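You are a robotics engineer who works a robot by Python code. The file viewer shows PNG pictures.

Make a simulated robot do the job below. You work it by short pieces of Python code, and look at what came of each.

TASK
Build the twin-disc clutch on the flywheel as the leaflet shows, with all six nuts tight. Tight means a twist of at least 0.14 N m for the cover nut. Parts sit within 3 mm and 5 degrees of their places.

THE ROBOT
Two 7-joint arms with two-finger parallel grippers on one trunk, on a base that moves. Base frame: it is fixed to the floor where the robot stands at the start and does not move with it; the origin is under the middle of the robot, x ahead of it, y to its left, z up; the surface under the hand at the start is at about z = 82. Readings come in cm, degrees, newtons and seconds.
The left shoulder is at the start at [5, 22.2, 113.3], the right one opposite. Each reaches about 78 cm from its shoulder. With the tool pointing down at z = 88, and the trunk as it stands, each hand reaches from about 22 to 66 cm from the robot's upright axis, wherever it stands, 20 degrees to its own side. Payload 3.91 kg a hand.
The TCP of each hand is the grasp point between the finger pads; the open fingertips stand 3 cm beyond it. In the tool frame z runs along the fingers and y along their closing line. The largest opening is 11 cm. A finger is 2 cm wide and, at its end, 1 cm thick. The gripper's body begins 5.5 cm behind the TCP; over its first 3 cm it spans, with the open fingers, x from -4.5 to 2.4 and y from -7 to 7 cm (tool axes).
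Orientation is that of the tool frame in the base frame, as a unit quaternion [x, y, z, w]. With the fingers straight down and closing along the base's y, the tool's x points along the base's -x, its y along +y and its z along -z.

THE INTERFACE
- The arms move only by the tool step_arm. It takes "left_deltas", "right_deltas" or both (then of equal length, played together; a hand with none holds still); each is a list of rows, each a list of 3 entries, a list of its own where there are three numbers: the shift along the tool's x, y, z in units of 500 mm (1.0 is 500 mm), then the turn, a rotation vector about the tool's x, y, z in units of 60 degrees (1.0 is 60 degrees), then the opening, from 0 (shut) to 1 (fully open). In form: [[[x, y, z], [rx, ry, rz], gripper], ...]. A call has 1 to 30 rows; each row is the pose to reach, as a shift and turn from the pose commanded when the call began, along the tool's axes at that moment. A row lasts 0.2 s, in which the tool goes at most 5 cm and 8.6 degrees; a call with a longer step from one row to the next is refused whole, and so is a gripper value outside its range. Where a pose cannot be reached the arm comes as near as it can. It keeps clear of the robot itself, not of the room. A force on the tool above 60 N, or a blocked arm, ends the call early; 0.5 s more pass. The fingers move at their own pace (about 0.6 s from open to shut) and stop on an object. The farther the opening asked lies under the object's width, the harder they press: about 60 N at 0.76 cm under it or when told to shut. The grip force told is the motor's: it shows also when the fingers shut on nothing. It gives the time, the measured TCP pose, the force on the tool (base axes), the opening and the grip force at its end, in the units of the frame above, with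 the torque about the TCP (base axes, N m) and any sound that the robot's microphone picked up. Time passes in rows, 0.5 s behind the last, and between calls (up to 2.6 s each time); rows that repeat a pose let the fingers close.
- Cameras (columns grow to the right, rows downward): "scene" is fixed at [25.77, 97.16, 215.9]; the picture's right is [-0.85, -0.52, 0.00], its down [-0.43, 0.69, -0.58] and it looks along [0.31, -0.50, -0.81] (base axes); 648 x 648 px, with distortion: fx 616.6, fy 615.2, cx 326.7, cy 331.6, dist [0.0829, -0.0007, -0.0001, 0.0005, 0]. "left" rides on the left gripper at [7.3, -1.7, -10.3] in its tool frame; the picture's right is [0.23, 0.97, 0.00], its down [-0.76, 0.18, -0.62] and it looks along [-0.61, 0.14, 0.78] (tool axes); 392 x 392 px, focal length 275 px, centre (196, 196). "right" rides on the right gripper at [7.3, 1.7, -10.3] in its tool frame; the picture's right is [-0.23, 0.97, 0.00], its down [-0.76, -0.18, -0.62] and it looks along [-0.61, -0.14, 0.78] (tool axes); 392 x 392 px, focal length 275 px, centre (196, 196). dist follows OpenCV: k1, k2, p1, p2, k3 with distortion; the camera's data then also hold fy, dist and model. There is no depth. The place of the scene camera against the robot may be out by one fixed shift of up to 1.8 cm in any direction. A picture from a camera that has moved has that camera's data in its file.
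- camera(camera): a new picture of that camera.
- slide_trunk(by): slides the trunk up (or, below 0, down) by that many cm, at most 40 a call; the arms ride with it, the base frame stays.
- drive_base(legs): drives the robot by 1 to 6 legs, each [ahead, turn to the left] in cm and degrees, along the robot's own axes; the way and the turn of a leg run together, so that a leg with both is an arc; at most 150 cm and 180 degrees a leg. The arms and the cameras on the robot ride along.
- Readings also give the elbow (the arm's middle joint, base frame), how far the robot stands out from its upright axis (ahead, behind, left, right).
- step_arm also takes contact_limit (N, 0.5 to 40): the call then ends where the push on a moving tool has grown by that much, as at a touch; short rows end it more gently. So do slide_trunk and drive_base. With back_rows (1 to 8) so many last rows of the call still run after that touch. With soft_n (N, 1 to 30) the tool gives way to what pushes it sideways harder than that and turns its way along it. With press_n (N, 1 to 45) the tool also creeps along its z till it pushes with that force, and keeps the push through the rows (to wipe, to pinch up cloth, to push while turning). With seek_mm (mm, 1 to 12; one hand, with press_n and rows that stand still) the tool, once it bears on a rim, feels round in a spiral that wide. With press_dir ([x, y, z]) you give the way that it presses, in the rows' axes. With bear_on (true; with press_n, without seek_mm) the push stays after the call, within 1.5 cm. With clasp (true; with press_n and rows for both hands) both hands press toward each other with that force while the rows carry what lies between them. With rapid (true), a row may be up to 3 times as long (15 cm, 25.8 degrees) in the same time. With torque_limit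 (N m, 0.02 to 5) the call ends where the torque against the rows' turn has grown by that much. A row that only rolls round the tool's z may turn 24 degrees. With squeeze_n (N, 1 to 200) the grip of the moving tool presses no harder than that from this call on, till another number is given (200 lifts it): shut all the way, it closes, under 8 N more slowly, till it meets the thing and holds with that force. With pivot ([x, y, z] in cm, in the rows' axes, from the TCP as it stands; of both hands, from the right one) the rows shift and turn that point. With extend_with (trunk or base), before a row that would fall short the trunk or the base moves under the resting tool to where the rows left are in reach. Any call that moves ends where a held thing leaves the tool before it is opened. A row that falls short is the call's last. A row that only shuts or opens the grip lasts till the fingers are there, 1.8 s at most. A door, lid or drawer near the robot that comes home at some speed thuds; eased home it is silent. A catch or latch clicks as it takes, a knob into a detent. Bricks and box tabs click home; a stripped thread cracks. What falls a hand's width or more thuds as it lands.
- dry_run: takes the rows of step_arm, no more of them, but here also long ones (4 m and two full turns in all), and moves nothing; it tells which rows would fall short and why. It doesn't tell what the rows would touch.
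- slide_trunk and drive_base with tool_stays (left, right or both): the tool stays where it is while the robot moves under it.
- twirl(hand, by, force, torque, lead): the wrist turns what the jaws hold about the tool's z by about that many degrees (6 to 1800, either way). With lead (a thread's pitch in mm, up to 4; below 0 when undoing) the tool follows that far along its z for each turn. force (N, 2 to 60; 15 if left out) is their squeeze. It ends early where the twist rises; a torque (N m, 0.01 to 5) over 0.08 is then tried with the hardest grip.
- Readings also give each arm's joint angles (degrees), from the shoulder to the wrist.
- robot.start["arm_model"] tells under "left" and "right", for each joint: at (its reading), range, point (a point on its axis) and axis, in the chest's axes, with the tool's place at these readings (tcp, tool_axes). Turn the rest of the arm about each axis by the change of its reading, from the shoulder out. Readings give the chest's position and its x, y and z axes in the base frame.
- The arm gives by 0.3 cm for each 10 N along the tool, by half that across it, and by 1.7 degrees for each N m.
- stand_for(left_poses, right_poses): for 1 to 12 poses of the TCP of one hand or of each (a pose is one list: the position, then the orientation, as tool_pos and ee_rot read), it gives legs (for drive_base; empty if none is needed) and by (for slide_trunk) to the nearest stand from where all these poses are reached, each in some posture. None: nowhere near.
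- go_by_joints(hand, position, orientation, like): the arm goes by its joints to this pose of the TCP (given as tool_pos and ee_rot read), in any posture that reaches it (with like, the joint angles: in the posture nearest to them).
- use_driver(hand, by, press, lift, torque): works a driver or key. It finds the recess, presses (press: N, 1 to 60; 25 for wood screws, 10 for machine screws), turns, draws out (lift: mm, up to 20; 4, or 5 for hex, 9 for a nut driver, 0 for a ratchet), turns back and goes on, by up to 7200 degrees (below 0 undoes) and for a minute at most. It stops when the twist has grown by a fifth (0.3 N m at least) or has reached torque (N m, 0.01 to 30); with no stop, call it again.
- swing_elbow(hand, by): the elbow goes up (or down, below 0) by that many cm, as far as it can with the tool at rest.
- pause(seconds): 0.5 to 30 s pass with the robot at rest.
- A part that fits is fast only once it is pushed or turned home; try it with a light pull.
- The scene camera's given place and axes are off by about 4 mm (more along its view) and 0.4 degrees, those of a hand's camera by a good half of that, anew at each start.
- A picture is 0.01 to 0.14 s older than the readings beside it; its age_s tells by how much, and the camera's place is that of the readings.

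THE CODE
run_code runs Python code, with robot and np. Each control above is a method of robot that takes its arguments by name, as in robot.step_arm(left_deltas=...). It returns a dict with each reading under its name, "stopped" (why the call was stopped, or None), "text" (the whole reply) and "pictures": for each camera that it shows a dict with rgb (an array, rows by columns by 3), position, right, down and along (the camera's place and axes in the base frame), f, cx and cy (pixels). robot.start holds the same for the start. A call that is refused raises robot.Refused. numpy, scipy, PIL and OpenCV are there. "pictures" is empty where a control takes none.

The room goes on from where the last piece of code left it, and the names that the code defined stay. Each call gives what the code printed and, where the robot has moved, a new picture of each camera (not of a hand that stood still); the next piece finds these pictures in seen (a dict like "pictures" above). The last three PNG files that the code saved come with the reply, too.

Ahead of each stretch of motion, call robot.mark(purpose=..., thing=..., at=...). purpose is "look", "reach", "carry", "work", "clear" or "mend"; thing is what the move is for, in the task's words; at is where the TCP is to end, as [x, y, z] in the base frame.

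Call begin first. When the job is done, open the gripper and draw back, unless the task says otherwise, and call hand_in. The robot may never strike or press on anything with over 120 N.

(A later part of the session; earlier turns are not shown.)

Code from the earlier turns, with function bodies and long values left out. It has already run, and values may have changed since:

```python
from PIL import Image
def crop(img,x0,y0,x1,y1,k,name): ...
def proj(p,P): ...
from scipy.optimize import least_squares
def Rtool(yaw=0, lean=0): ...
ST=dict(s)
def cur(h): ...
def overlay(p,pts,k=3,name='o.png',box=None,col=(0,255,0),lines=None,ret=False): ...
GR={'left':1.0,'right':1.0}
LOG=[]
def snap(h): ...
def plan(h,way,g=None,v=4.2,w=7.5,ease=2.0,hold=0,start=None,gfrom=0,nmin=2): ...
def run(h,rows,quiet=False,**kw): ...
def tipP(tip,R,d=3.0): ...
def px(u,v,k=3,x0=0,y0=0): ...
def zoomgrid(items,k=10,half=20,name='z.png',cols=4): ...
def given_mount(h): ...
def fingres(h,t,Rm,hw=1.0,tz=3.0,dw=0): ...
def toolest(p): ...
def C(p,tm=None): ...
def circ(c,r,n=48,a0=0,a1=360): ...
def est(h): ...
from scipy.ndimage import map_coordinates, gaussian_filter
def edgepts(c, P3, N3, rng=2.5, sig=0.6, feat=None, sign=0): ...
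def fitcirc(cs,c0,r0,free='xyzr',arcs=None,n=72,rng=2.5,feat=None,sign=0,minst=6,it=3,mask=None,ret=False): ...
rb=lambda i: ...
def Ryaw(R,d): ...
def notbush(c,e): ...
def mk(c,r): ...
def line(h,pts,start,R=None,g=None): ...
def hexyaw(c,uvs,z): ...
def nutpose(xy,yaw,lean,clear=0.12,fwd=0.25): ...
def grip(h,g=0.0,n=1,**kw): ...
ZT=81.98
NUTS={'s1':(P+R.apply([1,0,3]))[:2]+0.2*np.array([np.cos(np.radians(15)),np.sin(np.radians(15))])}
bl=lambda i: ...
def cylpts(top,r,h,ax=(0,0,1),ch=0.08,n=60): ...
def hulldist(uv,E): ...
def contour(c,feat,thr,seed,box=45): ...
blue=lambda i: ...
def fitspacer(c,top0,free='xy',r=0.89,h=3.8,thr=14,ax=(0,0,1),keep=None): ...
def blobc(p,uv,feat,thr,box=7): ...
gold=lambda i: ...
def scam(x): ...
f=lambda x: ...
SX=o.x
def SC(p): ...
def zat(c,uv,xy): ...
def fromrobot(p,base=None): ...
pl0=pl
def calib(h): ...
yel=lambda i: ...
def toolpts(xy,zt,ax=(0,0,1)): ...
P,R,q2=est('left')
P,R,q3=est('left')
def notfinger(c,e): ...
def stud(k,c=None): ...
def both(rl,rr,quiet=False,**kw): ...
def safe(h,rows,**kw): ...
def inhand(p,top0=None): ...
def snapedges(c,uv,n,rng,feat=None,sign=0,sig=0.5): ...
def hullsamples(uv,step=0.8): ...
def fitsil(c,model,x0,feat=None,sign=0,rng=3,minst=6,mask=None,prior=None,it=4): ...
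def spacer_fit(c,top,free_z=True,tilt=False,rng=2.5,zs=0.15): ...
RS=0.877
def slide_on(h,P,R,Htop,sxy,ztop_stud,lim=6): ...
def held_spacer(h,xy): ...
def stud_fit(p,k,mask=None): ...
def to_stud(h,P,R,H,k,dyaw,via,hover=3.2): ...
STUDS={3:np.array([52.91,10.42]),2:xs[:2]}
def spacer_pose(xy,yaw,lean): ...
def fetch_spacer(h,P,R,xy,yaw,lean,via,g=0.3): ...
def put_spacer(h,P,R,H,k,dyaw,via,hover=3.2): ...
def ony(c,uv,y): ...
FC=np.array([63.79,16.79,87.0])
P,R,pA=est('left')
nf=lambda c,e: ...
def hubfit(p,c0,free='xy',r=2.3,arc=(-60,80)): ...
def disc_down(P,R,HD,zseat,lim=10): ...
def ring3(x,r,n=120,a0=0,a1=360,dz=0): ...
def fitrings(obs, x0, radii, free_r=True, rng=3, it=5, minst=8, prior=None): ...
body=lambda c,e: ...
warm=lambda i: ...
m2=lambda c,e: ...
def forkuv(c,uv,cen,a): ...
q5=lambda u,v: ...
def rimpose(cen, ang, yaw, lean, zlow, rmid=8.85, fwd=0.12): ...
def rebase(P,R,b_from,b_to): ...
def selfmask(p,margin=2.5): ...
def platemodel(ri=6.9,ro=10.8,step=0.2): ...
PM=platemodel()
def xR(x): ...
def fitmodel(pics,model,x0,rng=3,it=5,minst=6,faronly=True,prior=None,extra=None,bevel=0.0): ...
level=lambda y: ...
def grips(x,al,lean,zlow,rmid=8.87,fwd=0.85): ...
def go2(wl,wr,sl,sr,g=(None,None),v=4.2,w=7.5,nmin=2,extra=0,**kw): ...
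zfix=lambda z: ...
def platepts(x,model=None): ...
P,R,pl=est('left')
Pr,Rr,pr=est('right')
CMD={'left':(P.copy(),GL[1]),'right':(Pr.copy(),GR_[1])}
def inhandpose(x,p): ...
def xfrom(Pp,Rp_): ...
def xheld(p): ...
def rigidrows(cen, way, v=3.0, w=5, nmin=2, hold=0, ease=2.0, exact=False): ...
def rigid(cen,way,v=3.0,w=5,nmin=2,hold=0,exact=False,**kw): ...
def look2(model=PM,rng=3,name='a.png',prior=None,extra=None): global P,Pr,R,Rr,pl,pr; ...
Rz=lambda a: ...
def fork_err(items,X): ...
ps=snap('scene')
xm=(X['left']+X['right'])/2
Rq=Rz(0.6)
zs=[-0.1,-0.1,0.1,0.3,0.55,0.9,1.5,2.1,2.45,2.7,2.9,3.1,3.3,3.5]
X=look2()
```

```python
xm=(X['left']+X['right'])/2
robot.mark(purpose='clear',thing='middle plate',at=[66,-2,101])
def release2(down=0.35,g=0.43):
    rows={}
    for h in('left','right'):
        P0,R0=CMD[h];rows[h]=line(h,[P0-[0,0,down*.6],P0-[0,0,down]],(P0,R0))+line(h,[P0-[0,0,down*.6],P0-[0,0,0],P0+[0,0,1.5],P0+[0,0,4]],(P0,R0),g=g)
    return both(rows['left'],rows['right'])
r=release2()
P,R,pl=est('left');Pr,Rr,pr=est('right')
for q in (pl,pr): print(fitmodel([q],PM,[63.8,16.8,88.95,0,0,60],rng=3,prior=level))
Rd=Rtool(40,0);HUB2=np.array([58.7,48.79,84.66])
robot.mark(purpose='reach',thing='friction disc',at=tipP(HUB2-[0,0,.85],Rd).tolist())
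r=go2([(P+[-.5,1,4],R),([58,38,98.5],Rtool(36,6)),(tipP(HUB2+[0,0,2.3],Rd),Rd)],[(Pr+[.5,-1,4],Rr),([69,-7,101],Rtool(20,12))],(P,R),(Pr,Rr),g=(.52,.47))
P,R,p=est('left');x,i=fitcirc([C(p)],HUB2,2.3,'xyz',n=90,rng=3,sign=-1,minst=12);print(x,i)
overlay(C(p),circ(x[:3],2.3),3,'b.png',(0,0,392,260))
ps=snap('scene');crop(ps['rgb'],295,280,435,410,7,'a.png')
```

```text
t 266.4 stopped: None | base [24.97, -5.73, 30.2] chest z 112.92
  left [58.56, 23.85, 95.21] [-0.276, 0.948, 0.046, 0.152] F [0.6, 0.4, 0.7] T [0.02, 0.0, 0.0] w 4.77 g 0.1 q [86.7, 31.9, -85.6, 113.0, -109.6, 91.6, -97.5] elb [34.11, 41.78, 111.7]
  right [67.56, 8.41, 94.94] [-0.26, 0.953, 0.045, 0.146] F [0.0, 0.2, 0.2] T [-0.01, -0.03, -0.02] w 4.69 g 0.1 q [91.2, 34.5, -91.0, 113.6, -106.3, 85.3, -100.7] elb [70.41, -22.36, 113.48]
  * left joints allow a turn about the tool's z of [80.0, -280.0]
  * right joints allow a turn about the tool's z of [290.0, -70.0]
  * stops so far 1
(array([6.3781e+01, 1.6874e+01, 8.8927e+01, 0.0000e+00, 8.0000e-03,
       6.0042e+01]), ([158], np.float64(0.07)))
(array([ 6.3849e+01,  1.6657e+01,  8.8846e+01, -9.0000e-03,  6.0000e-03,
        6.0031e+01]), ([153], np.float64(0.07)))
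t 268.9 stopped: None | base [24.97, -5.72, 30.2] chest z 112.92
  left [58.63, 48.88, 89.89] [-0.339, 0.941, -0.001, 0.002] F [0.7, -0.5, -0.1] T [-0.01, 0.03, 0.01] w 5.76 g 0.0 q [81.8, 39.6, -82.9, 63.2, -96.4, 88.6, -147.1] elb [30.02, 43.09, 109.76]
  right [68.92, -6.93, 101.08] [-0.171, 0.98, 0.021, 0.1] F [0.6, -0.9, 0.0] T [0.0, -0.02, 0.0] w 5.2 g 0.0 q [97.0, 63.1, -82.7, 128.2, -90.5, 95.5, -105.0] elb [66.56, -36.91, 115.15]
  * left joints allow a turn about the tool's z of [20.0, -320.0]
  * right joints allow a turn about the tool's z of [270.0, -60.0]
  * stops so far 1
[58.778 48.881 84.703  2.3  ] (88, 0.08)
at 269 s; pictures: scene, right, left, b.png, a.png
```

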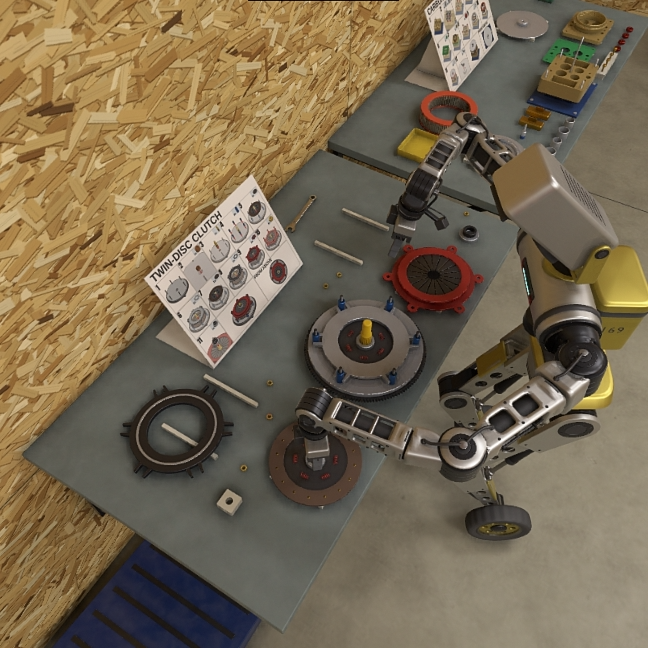

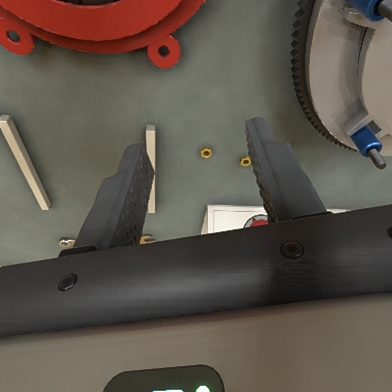

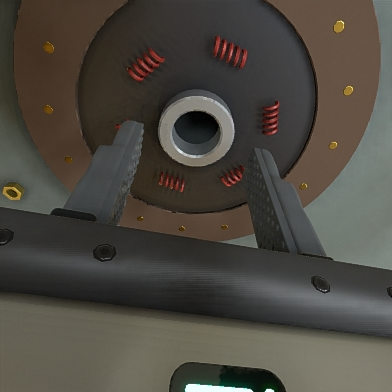

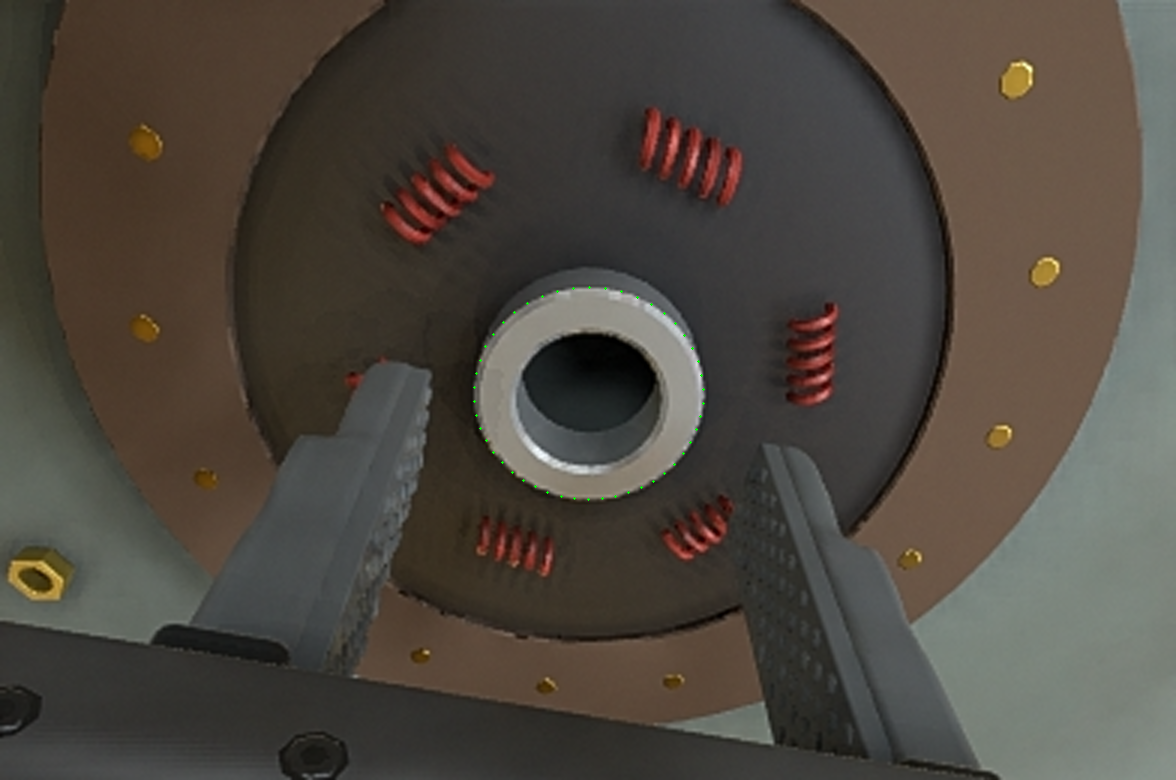

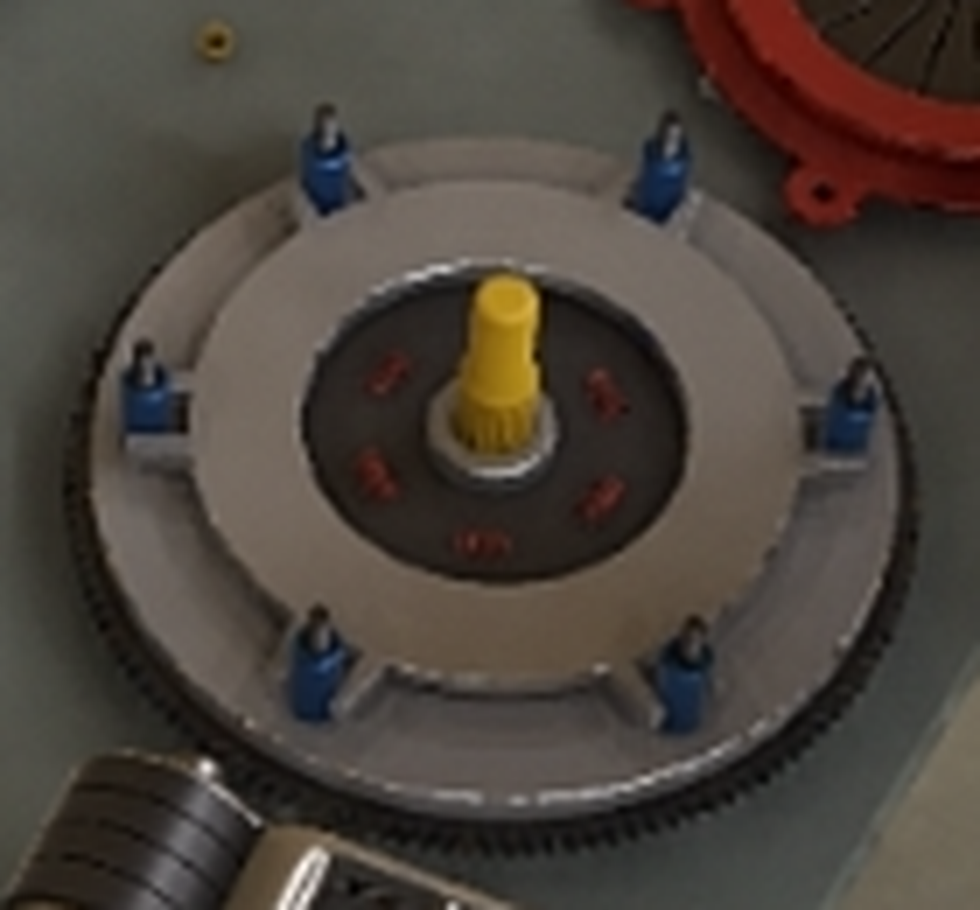

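```python
HUB2=x[:3].copy();P_=tipP(HUB2-[0,0,.85],Rd)
r=safe('left',plan('left',[(P_+[0,0,1.2],Rd),(P_,Rd)],start=(P,R),v=1.5,nmin=3),contact_limit=5)
r=grip('left',squeeze_n=60)
P,R,p=est('left');x,i=hubfit(p,HUB2,arc=(-30,110));HD=R.inv().apply(x[:3]-P);print(x,i,HD)
if abs(ST['left_width']-4.58)<0.15:
    T=np.array([63.82,16.82,96.0+0.9+1.8])-R.apply(HD)
    robot.mark(purpose='carry',thing='friction disc',at=(T-[0,0,8]).tolist())
    r=safe('left',plan('left',[(P+[0,0,3],R),([59.3,45.5,98.5],R),([61.5,31,102.2],R),(T+[0,0.5,1.2],R),(T,R)],start=(P,R),v=3.2))
    P,R,p=est('left');print(P-T)
    overlay(C(p),np.r_[circ(P+R.apply(HD),2.3),circ([63.82,16.82,95.85],1.05)],7,'b.png',(130,90,260,210))
```

```text
t 270.6 stopped: None | base [24.98, -5.72, 30.2] chest z 112.92
  left [58.73, 48.95, 86.81] [-0.344, 0.939, -0.001, -0.003] F [0.7, 0.4, -0.1] T [0.04, 0.01, -0.02] w 5.76 g 0.0 q [79.0, 38.6, -83.6, 61.0, -97.1, 85.6, -147.7] elb [30.66, 43.05, 108.63]
  * left joints allow a turn about the tool's z of [20.0, -320.0]
  * stops so far 1
t 271.5 stopped: None | base [24.98, -5.72, 30.2] chest z 112.92
  left [58.73, 48.93, 86.78] [-0.344, 0.939, 0.002, -0.002] F [-0.1, 0.3, -0.1] T [0.07, -0.01, -0.02] w 4.53 g 60.0 q [79.0, 38.5, -83.8, 61.1, -97.4, 85.6, -147.4] elb [30.66, 43.05, 108.63]
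  * left joints allow a turn about the tool's z of [20.0, -320.0]
  * stops so far 1
[58.785 48.921 84.703  2.3  ] (77, 0.08) [ 5.33056082e-03 -1.20207596e-03  2.08104143e+00]
t 275.1 stopped: None | base [24.98, -5.72, 30.2] chest z 113.11
  left [63.75, 16.77, 100.67] [-0.343, 0.939, 0.003, -0.003] F [-0.4, 0.4, -10.9] T [0.02, -0.01, 0.02] w 4.53 g 59.7 q [92.2, 11.6, -80.2, 84.4, -88.6, 100.8, -96.7] elb [41.61, 34.69, 114.53]
  * left joints allow a turn about the tool's z of [70.0, -270.0]
  * stops so far 1
[-0.06604077  0.07785756 -0.03648712]
at 275 s; pictures: scene, left, b.png
```

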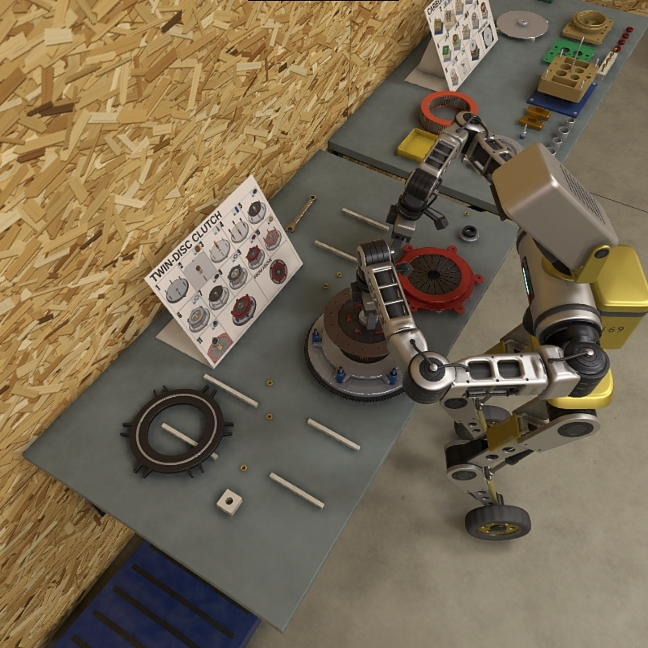

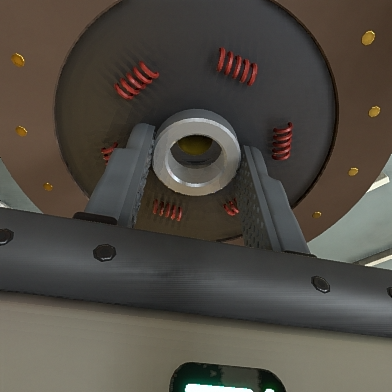

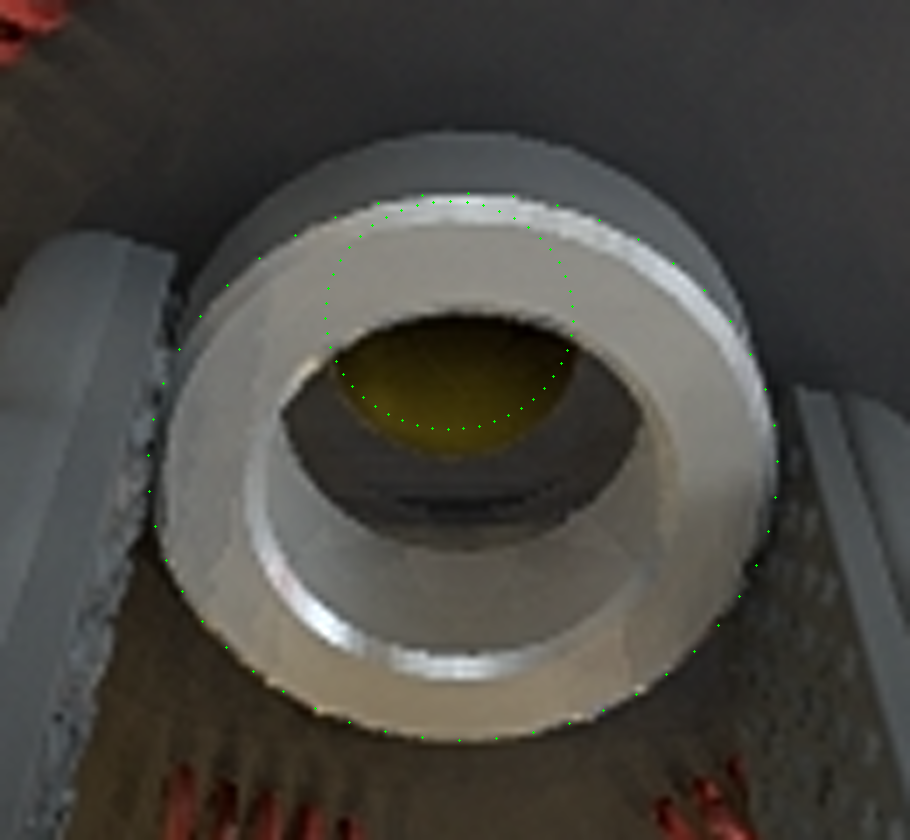

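```python
def disc_down(P,R,HD,zseat,lim=10,off=(0,0)):
    T=np.array([63.82,16.82,zseat+1.8])-R.apply(HD);h0=P[2]-T[2]
    zs=[z for z in np.arange(h0-0.6,0.9,-0.9)]+[0.6,0.3,0.05,-0.15,-0.35,-0.55,-0.8]
    r=run('left',line('left',[T+np.r_[np.array(off)*np.clip((z-2.5)/3,0,1),z] for z in zs],(P,R)),contact_limit=lim)
    P,R,p=est('left');print('hub top',(P+R.apply(HD)).round(2));return P,R,p
P,R,p=disc_down(P,R,HD,88.9,off=(0.12,0.12))
overlay(C(p),None,3,'b.png',(0,0,392,260))
```

```text
t 279.6 stopped: None | base [24.98, -5.72, 30.2] chest z 113.12
  left [63.83, 16.8, 92.43] [-0.343, 0.939, 0.003, -0.003] F [0.9, 1.9, -4.0] T [0.07, 0.0, 0.02] w 4.53 g 59.9 q [84.4, 12.2, -85.9, 85.5, -95.6, 92.9, -96.9] elb [41.35, 34.9, 110.05]
  * left joints allow a turn about the tool's z of [70.0, -270.0]
  * stops so far 1
hub top [63.86 16.81 90.32]
at 280 s; pictures: scene, left, b.png
```

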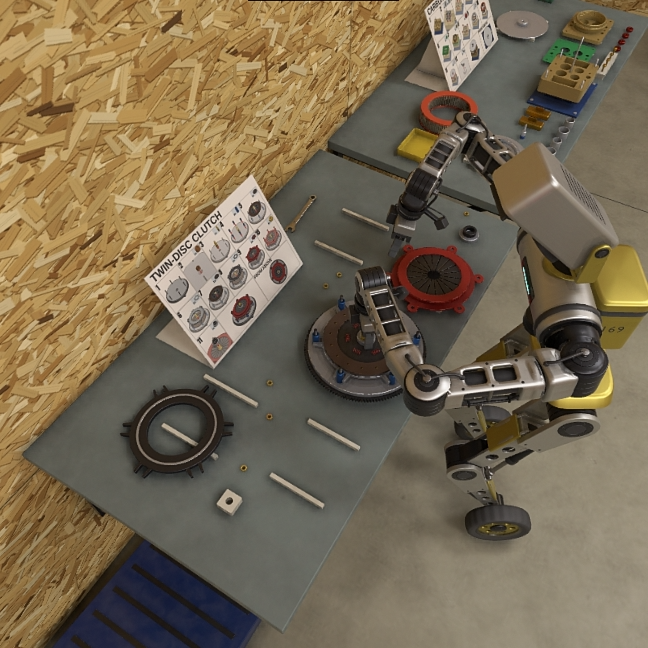

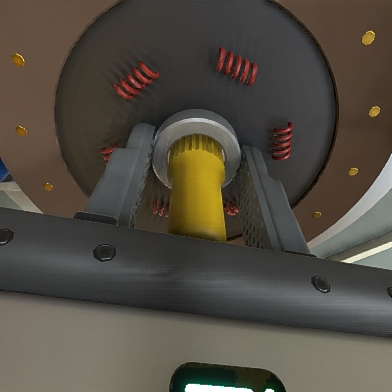

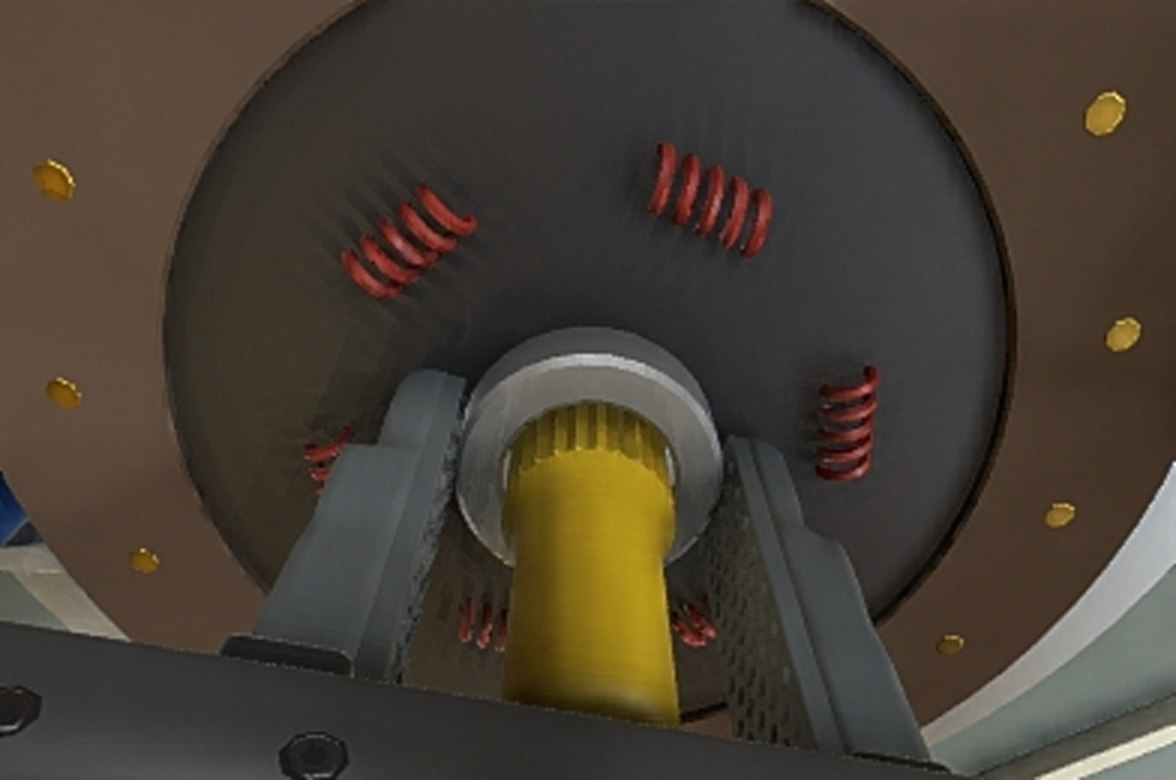

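```python
ps=snap('scene');S=SC(ps)
cand=[q for q in LOG if q['h']=='left']
good=[]
for q in cand:
    uv=proj(C(q),circ([90,59.5,84],9,36));ok=(uv.min(1)>0)&(uv.max(1)<391)&((circ([90,59.5,84],9,36)-C(q)['position'])@C(q)['along']>2)
    m=selfmask(q);ii=np.clip(uv.round().astype(int),0,391);n=(ok&~m[ii[:,1],ii[:,0]]).sum()
    if n>=6: good.append((q['id'],n,q['P'].round(0)))
print(good)
def cam(p): return p if 'h' not in p else C(p)
Sd=dict(S)
x0=[90,59.6,84,0,0,0]
print('scene',fitmodel([Sd],PM,x0,rng=4,it=7,minst=5))
x0=fitmodel([Sd],PM,x0,rng=4,it=7,minst=5)[0]
sel=[q3,pA,pl0,q2]
xk,i=fitmodel(sel+[Sd],PM,x0,rng=6,it=8,minst=5);print(xk,i)
Image.fromarray(np.vstack([np.hstack([overlay(C(q),platepts(xk),2,None,(0,0,392,280),ret=True) for q in pair]) for pair in((q3,pA),(pl0,q2))])).save('a.png')
overlay(S,platepts(xk),8,'b.png',(115,370,245,490))
```

```text
[(23, np.int64(8), array([ 59.,  40., 110.])), (24, np.int64(10), array([70., 66., 99.])), (26, np.int64(12), array([ 70.,  67., 104.])), (34, np.int64(6), array([73., 50., 92.])), (40, np.int64(8), array([78., 39., 92.])), (58, np.int64(6), array([79., 38., 86.])), (60, np.int64(16), array([ 70.,  39., 103.]))]
scene (array([89.745, 59.335, 83.357,  0.468,  3.939,  0.124]), ([316], np.float64(0.29)))
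[90.045 59.264 82.656  1.42   1.879  0.636] ([110, 76, 61, 28, 263], np.float64(0.32))
at 280 s; pictures: a.png, b.png
```

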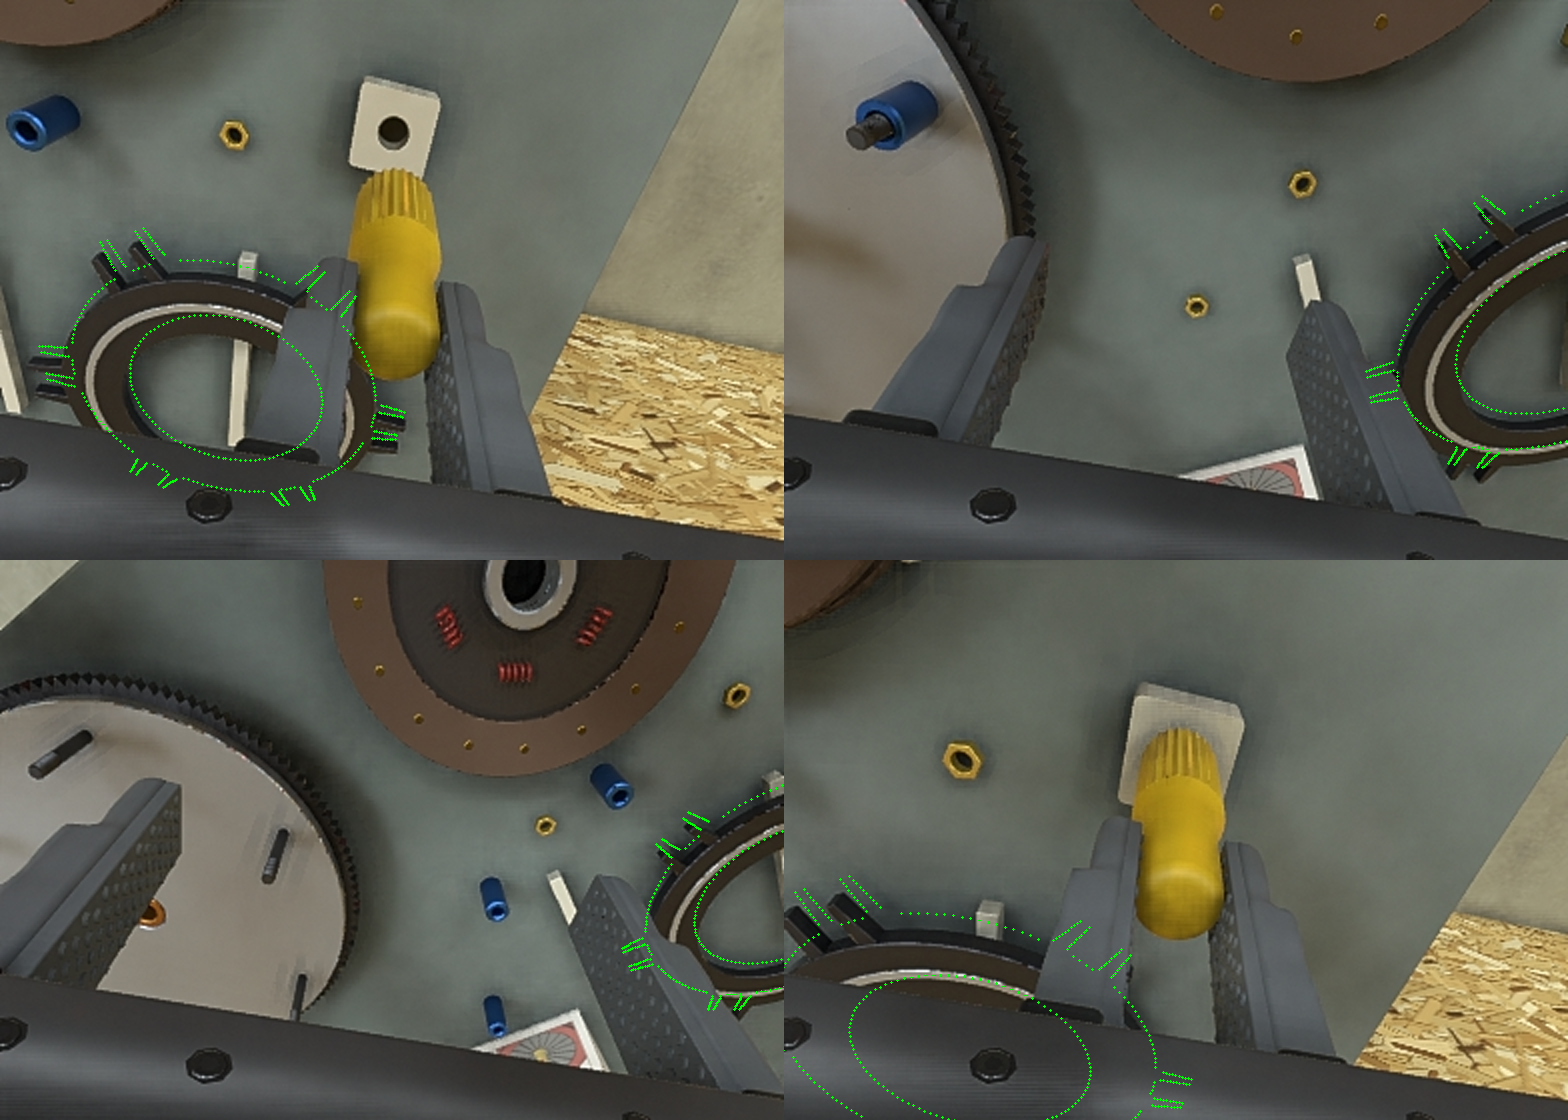

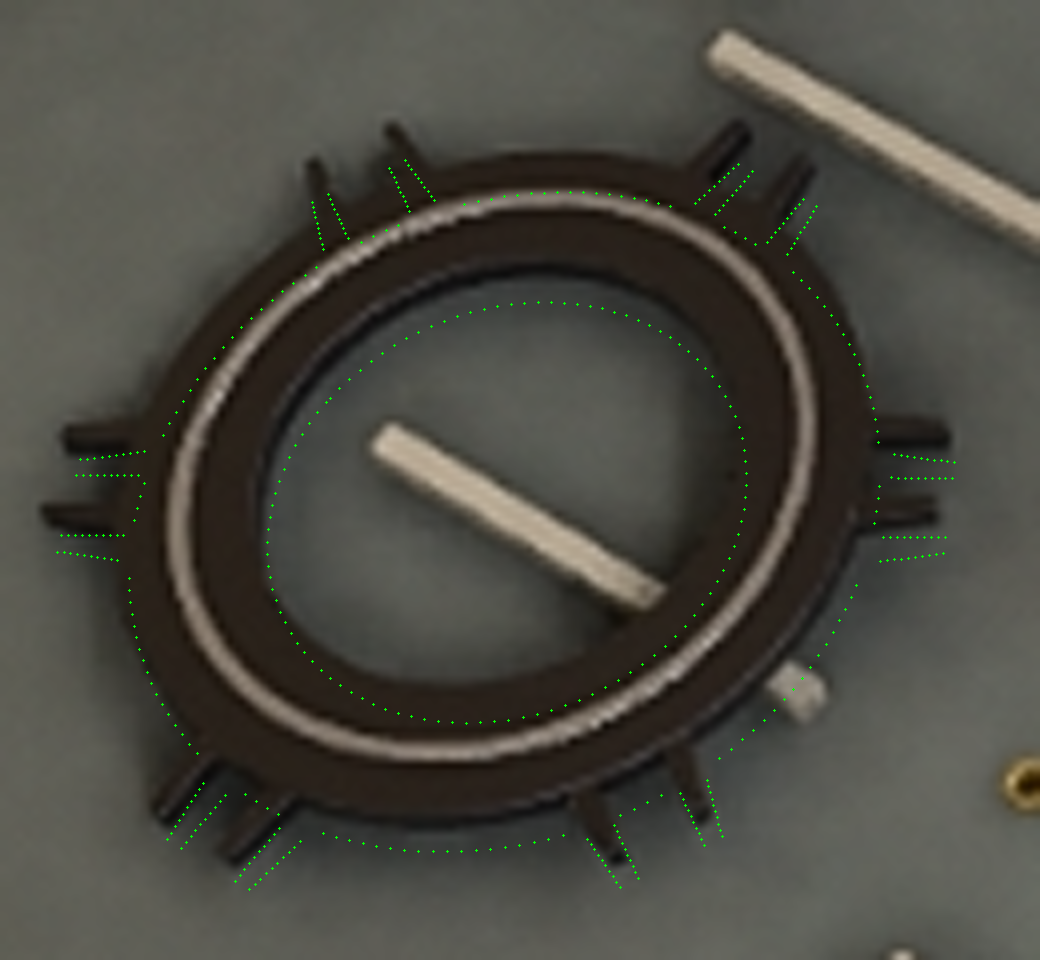

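```python
P,R=cur('left');print(P,R.as_quat(),GR)
robot.mark(purpose='clear',thing='second friction disc',at=[63.8,16.8,102.5])
rows=line('left',[P+[0,0,0.3],P+[0,0,0.45]],(P,R),g=0.52)+line('left',[P+[0,0,z] for z in (0.9,2.5,5.5,8.5,10.2,10.6)],(P,R),g=0.52)
r=safe('left',rows)
```

```text
[63.83 16.8  92.43] [-0.34310501  0.93928747  0.00300092 -0.00300092] {'left': 0.0, 'right': 0.47}
t 281.6 stopped: None | base [24.98, -5.72, 30.2] chest z 113.05
  left [63.75, 16.58, 102.61] [-0.343, 0.939, 0.002, -0.003] F [-0.5, -0.1, -0.9] T [0.0, -0.02, 0.01] w 5.75 g 0.1 q [95.8, 11.2, -81.1, 83.3, -85.3, 100.9, -96.9] elb [41.76, 34.37, 116.09]
  * left joints allow a turn about the tool's z of [70.0, -270.0]
  * stops so far 1
at 282 s; pictures: scene, left
```

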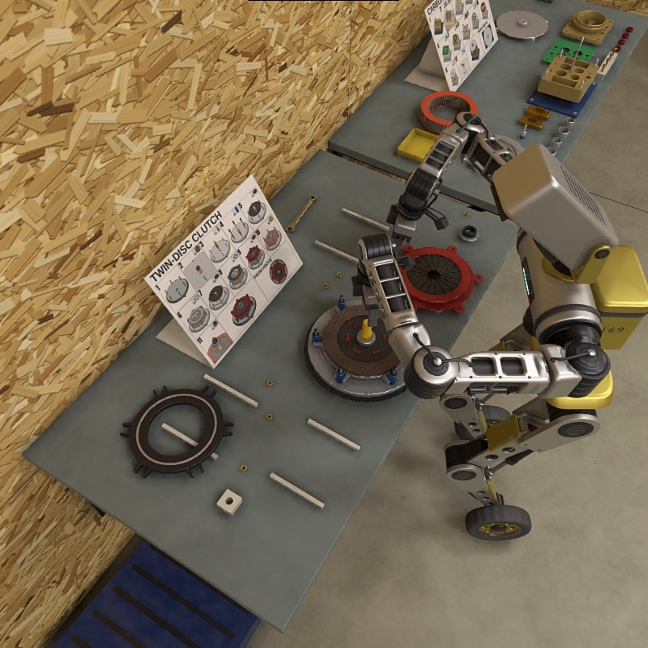

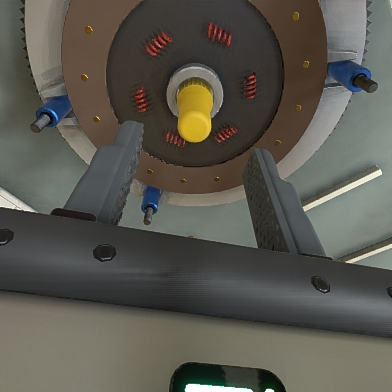

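```python
sc=snap('scene');pr=snap('right');pl=snap('left');prc0=pr
x0=[89.745,59.335,83.357,0.47,3.94,0.12]
xs,i=fitmodel([SC(sc)],PM,x0,rng=1.5);print(xs,i)
overlay(SC(sc),platepts(xs),6,'a.png',(105,370,265,500))
overlay(pr,None,2,'b.png')
print(len(LOG));
for p in LOG:
    uv=proj(C(p),[xs[:3]])[0];d=(xs[:3]-C(p)['position'])@C(p)['along']
    if d>0 and -40<uv[0]<430 and -40<uv[1]<300: print(p['id'],p['h'],uv.round(),d.round(1),p['base'])
```

```text
[89.859 59.284 83.147  0.676  3.76   0.221] ([312], np.float64(0.28))
105
0 right [247. 295.] 68.8 [25.11, -22.62, 57.6]
1 left [ 33. 292.] 85.7 [25.11, -22.62, 57.6]
8 right [204. 276.] 60.4 [27.0, -19.47, 57.7]
9 right [206. 288.] 59.0 [27.0, -19.47, 57.7]
10 right [205. 277.] 60.2 [27.0, -19.47, 57.7]
22 right [309. 269.] 70.0 [27.0, -19.47, 57.7]
23 left [394. 170.] 44.2 [25.14, 40.14, -42.7]
24 left [108. 222.] 36.4 [25.14, 40.14, -42.7]
25 left [ 93. 252.] 32.1 [25.14, 40.14, -42.7]
26 left [113. 199.] 39.8 [25.14, 40.14, -42.7]
34 left [320. 250.] 28.6 [25.14, 40.14, -42.7]
37 left [341. 290.] 24.7 [25.14, 40.14, -42.7]
60 left [393. 169.] 36.0 [25.14, 40.14, -42.7]
61 left [194. 267.] 48.4 [25.67, 19.18, -1.8]
89 left [215. 242.] 61.8 [24.98, -5.73, 30.1]
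90 right [398. 208.] 54.5 [24.98, -5.73, 30.1]
91 left [212. 272.] 58.2 [24.98, -5.72, 30.2]
92 right [416. 239.] 50.7 [24.98, -5.72, 30.2]
93 left [214. 275.] 57.6 [24.97, -5.72, 30.2]
94 right [422. 243.] 49.9 [24.97, -5.72, 30.2]
95 left [212. 290.] 56.0 [24.98, -5.73, 30.2]
96 right [429. 260.] 48.4 [24.98, -5.73, 30.2]
97 left [214. 270.] 58.3 [24.97, -5.73, 30.2]
98 right [413. 238.] 51.3 [24.97, -5.73, 30.2]
at 282 s; pictures: a.png, b.png
```

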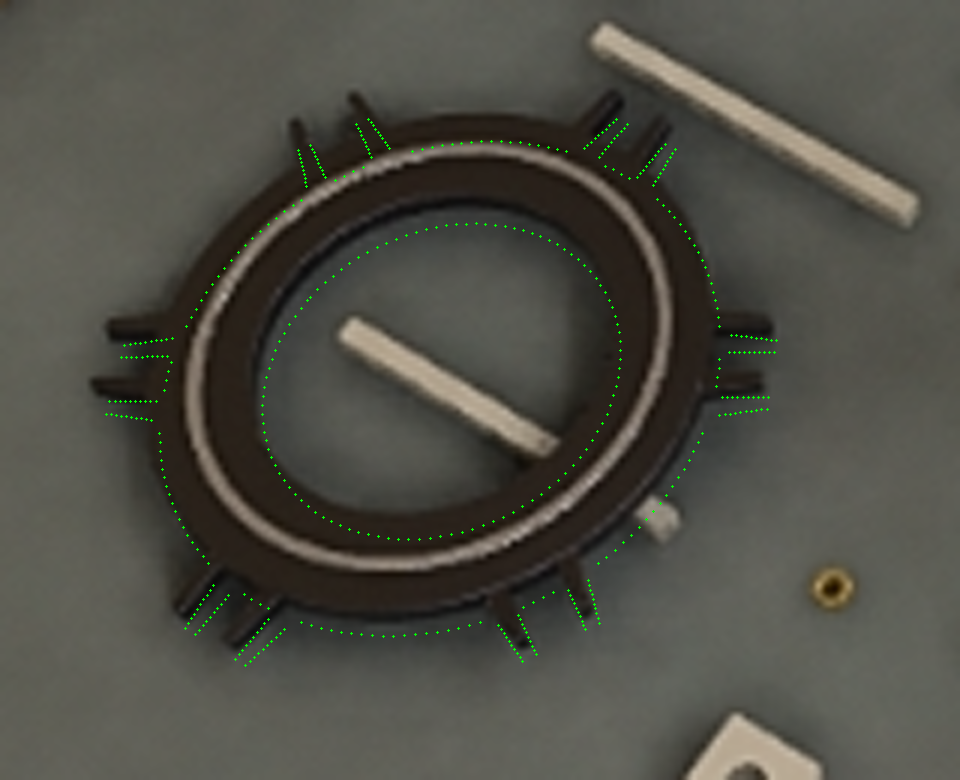

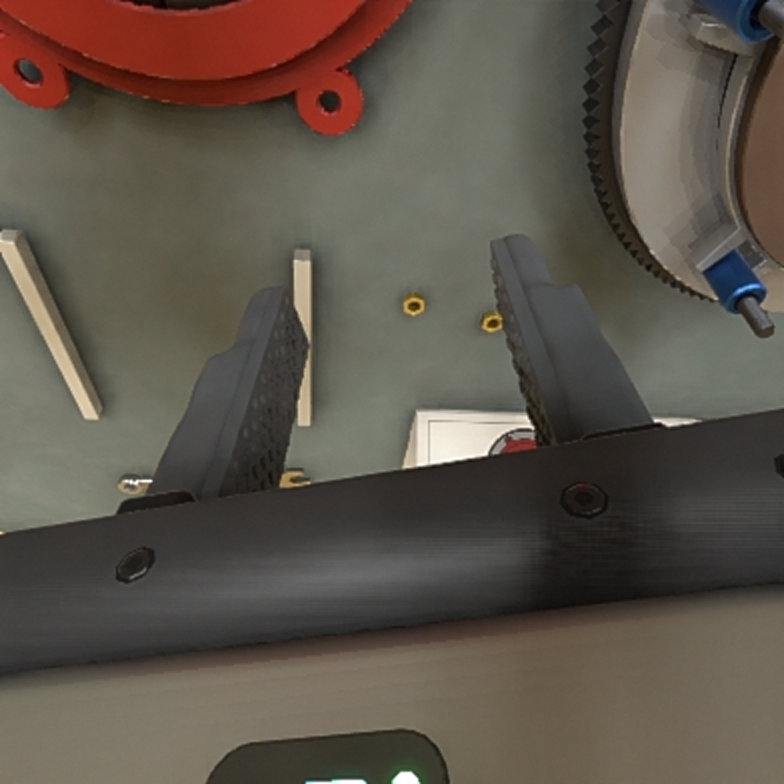

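```python
s0=robot.start['pictures']['scene']
a=overlay(SC(s0),platepts(xs),4,None,(105,355,305,520),ret=True)
pts=np.vstack([[[*STUDS[k],92.85] for k in range(6)],circ(FC,14.41,90),[[*NUTS[k][:2],ZT+.65] for k in NUTS]])
b=overlay(SC(sc),pts,4,None,(230,265,430,430),ret=True)
Image.fromarray(np.hstack([a,b])).save('a.png');print(SX,NUTS)
Image.fromarray(np.vstack([np.hstack([overlay(C(LOG[i]),platepts(xs),2,None,(0,0,392,330),ret=True) for i in row]) for row in((24,25),(26,34))])).save('b.png')
```

```text
[ 0.97313802 -0.18402185 -0.50230381 -0.04516327  0.3022748  -0.12505085] {'s1': array([84.29147914,  2.52976339]), 's2': array([83.28225838, -2.98353415]), 'far': array([109.64,  47.69]), 'l1': array([74.49366338, 44.47725917]), 'l2': array([72.03044922, 58.24877505]), 'r1': array([ 62.86270392, -44.39826296]), 's3': array([79.66732985, 36.96261343])}
at 282 s; pictures: a.png, b.png
```

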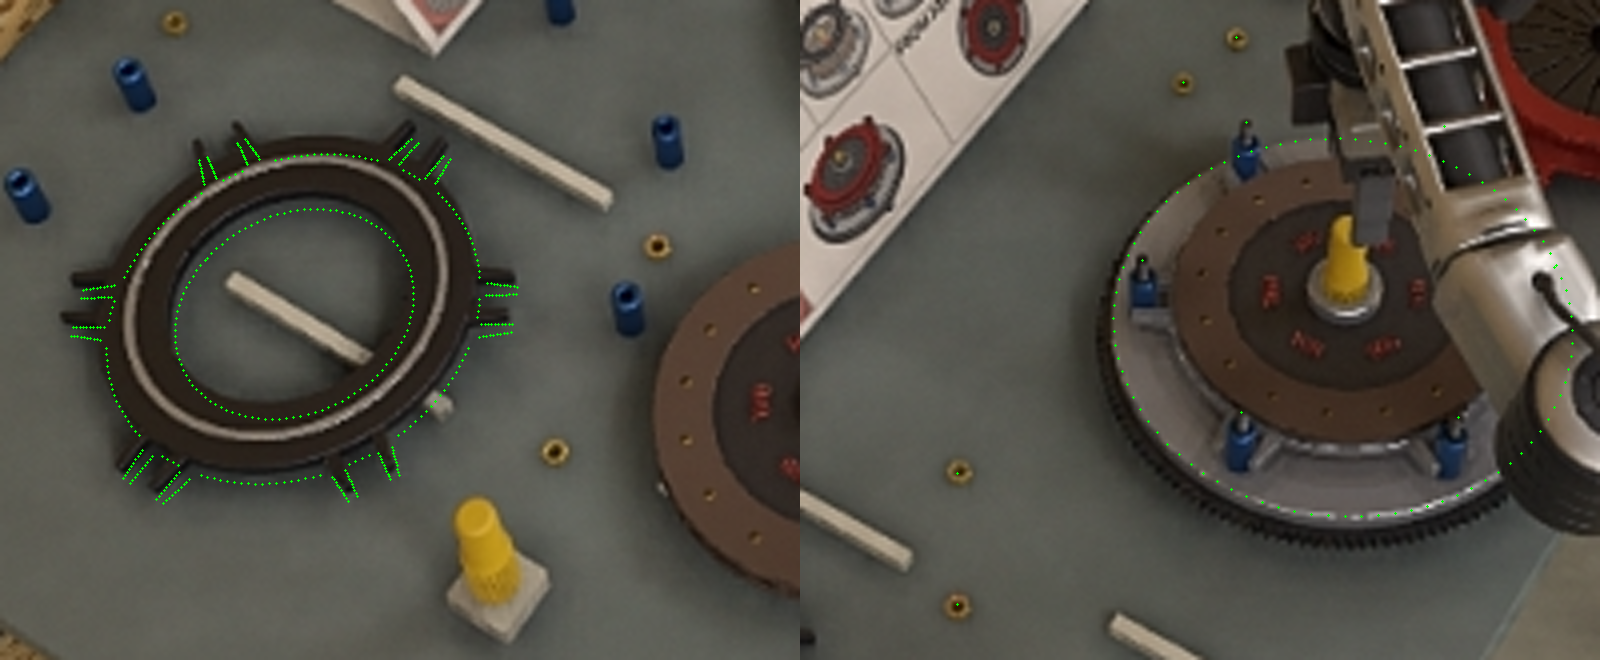

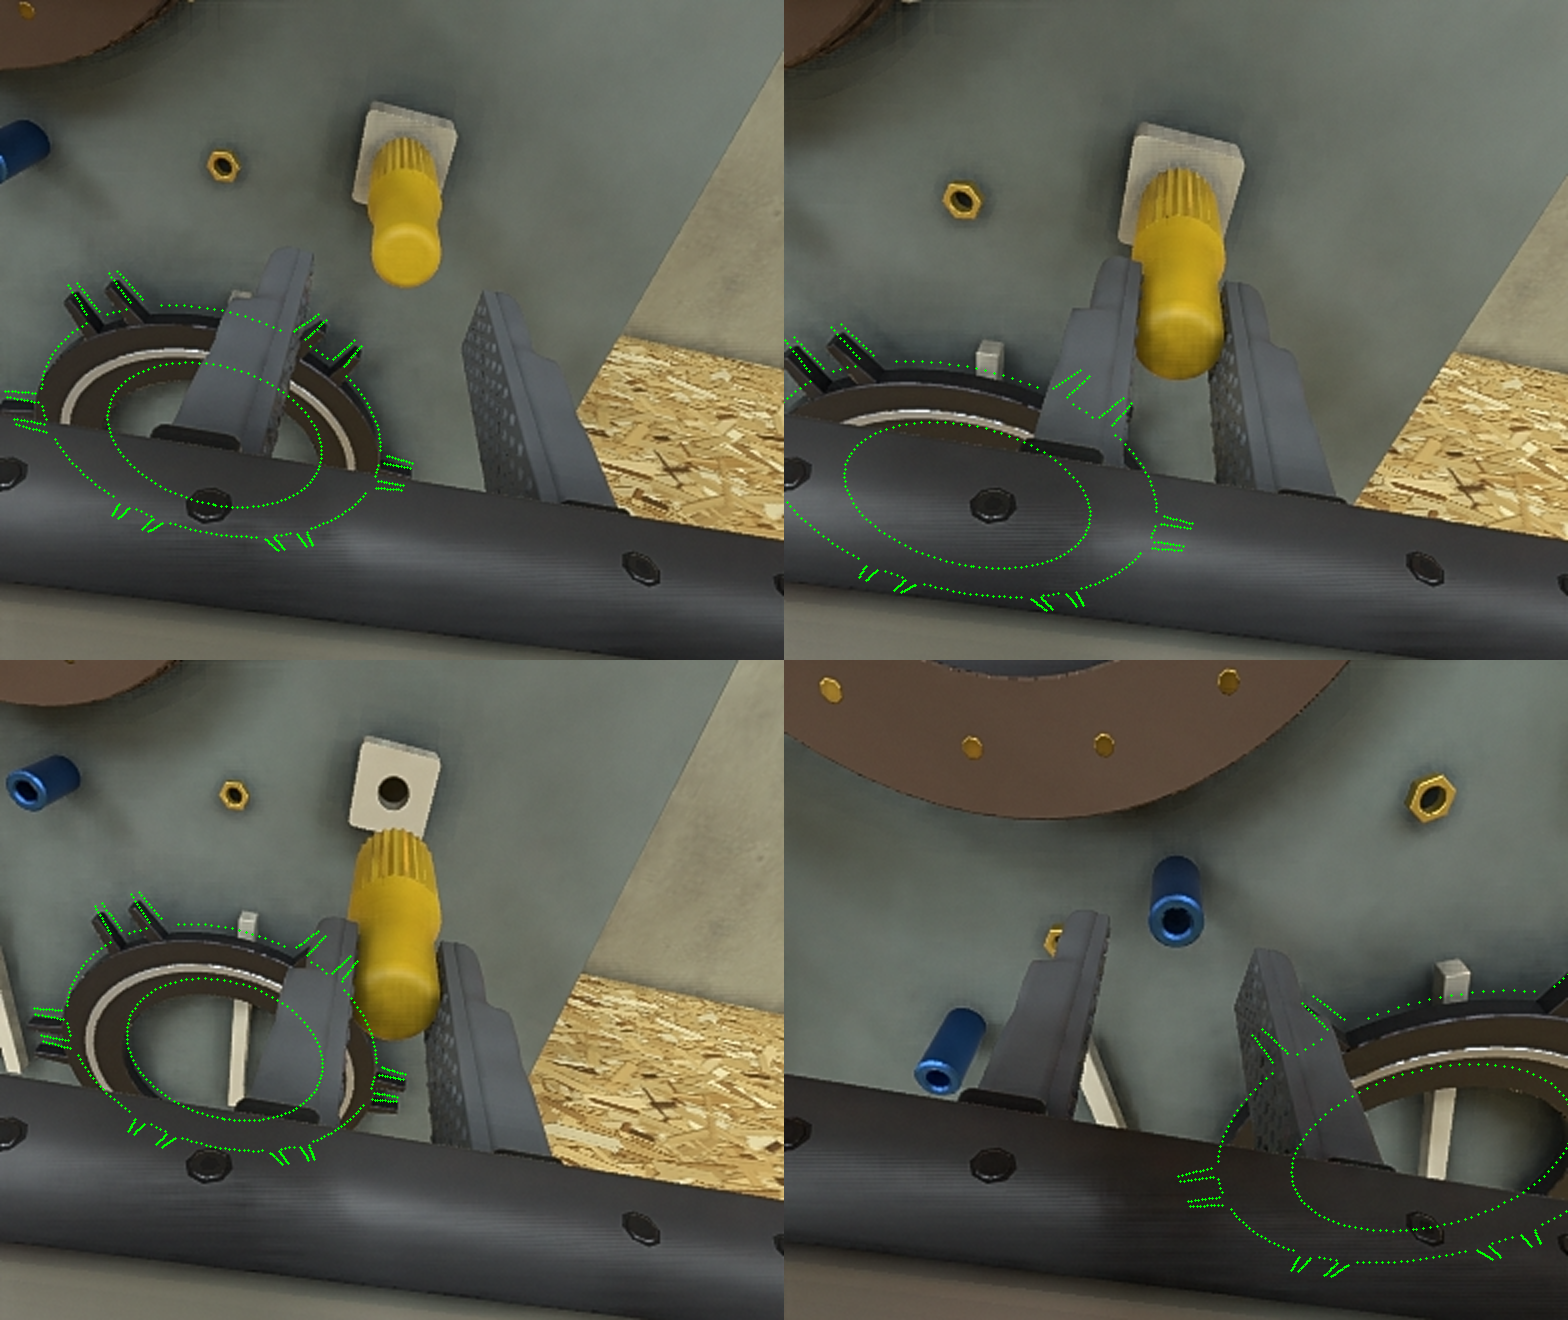

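```python
def ridgeobs(c,x,r,rng,mask=None):
    U=circ([0,0,0],1,120);Rx=xR(x);W=x[:3]+Rx.apply(r*U);uv=proj(c,W);n=proj(c,x[:3]+Rx.apply((r+.05)*U))-uv
    T_=np.roll(uv,-1,0)-np.roll(uv,1,0);n=np.stack([T_[:,1],-T_[:,0]],-1);n/=np.linalg.norm(n,axis=1,keepdims=True)
    G=gaussian_filter(c['rgb'].astype(float).mean(2),.7);s_=np.arange(-rng,rng+.01,.125);Q=uv[:,None]+s_[None,:,None]*n[:,None]
    V=map_coordinates(G,[Q[...,1],Q[...,0]],order=3,mode='nearest');j=V.argmax(1)
    ok=(j>1)&(j<len(s_)-2)&(V.max(1)>105)&(uv.min(1)>4)&(uv.max(1)<c['rgb'].shape[0]-5)
    if mask is not None: ii=np.clip(uv.round().astype(int),0,391);ok&=~mask[ii[:,1],ii[:,0]]
    return U[ok],(uv+s_[j][:,None]*n)[ok],n[ok]
pics=[SC(s0),SC(sc)]+[LOG[i] for i in (23,24,25,26,34,37,60)]
x=np.array([90.0,59.2,85.0,0,4,0]);r_=9.0
for rng in (6,4,3,2,2):
    D=[(C(p),)+ridgeobs(C(p),x,r_,rng if 'h' in p else min(rng,3),selfmask(p,5) if 'h' in p else None) for p in pics]
    f=lambda y:np.concatenate([((proj(c,y[:3]+xR(np.r_[y[:5],0]).apply(y[5]*U))-E)*n).sum(1) for c,U,E,n in D if len(U)])
    o=least_squares(f,np.r_[x[:5],r_],loss='soft_l1',f_scale=.4);x[:5]=o.x[:5];r_=o.x[5];print(o.x.round(2),[len(d[1]) for d in D],np.median(abs(o.fun)).round(2))
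xridge=x.copy()
rp=x[:3]+xR(x).apply(circ([0,0,0],r_,90))
xt=x.copy();xt[:3]-=xR(x).apply([0,0,.4])
Image.fromarray(np.vstack([np.hstack([overlay(C(LOG[i]),np.vstack([rp,platepts(xt)]),2,None,(0,60,392,300),ret=True) for i in row]) for row in((24,25),(26,34),(23,60))])).save('b.png')
overlay(SC(sc),np.vstack([rp,platepts(xt)]),6,'a.png',(105,370,265,500))
```

```text
[90.74 58.97 83.78 -1.02  1.48  8.87] [64, 67, 19, 27, 0, 36, 11, 0, 39] 0.22
[90.62 59.03 83.98 -0.19  1.7   8.89] [67, 71, 21, 28, 10, 37, 16, 9, 39] 0.28
[90.63 59.02 83.96 -0.3   1.68  8.89] [67, 72, 21, 27, 10, 37, 16, 9, 40] 0.26
[90.64 59.01 83.96 -0.2   1.64  8.88] [67, 72, 21, 25, 9, 37, 13, 9, 40] 0.25
[90.64 59.01 83.96 -0.17  1.66  8.88] [67, 72, 21, 25, 10, 37, 12, 9, 40] 0.24
at 282 s; pictures: b.png, a.png
```

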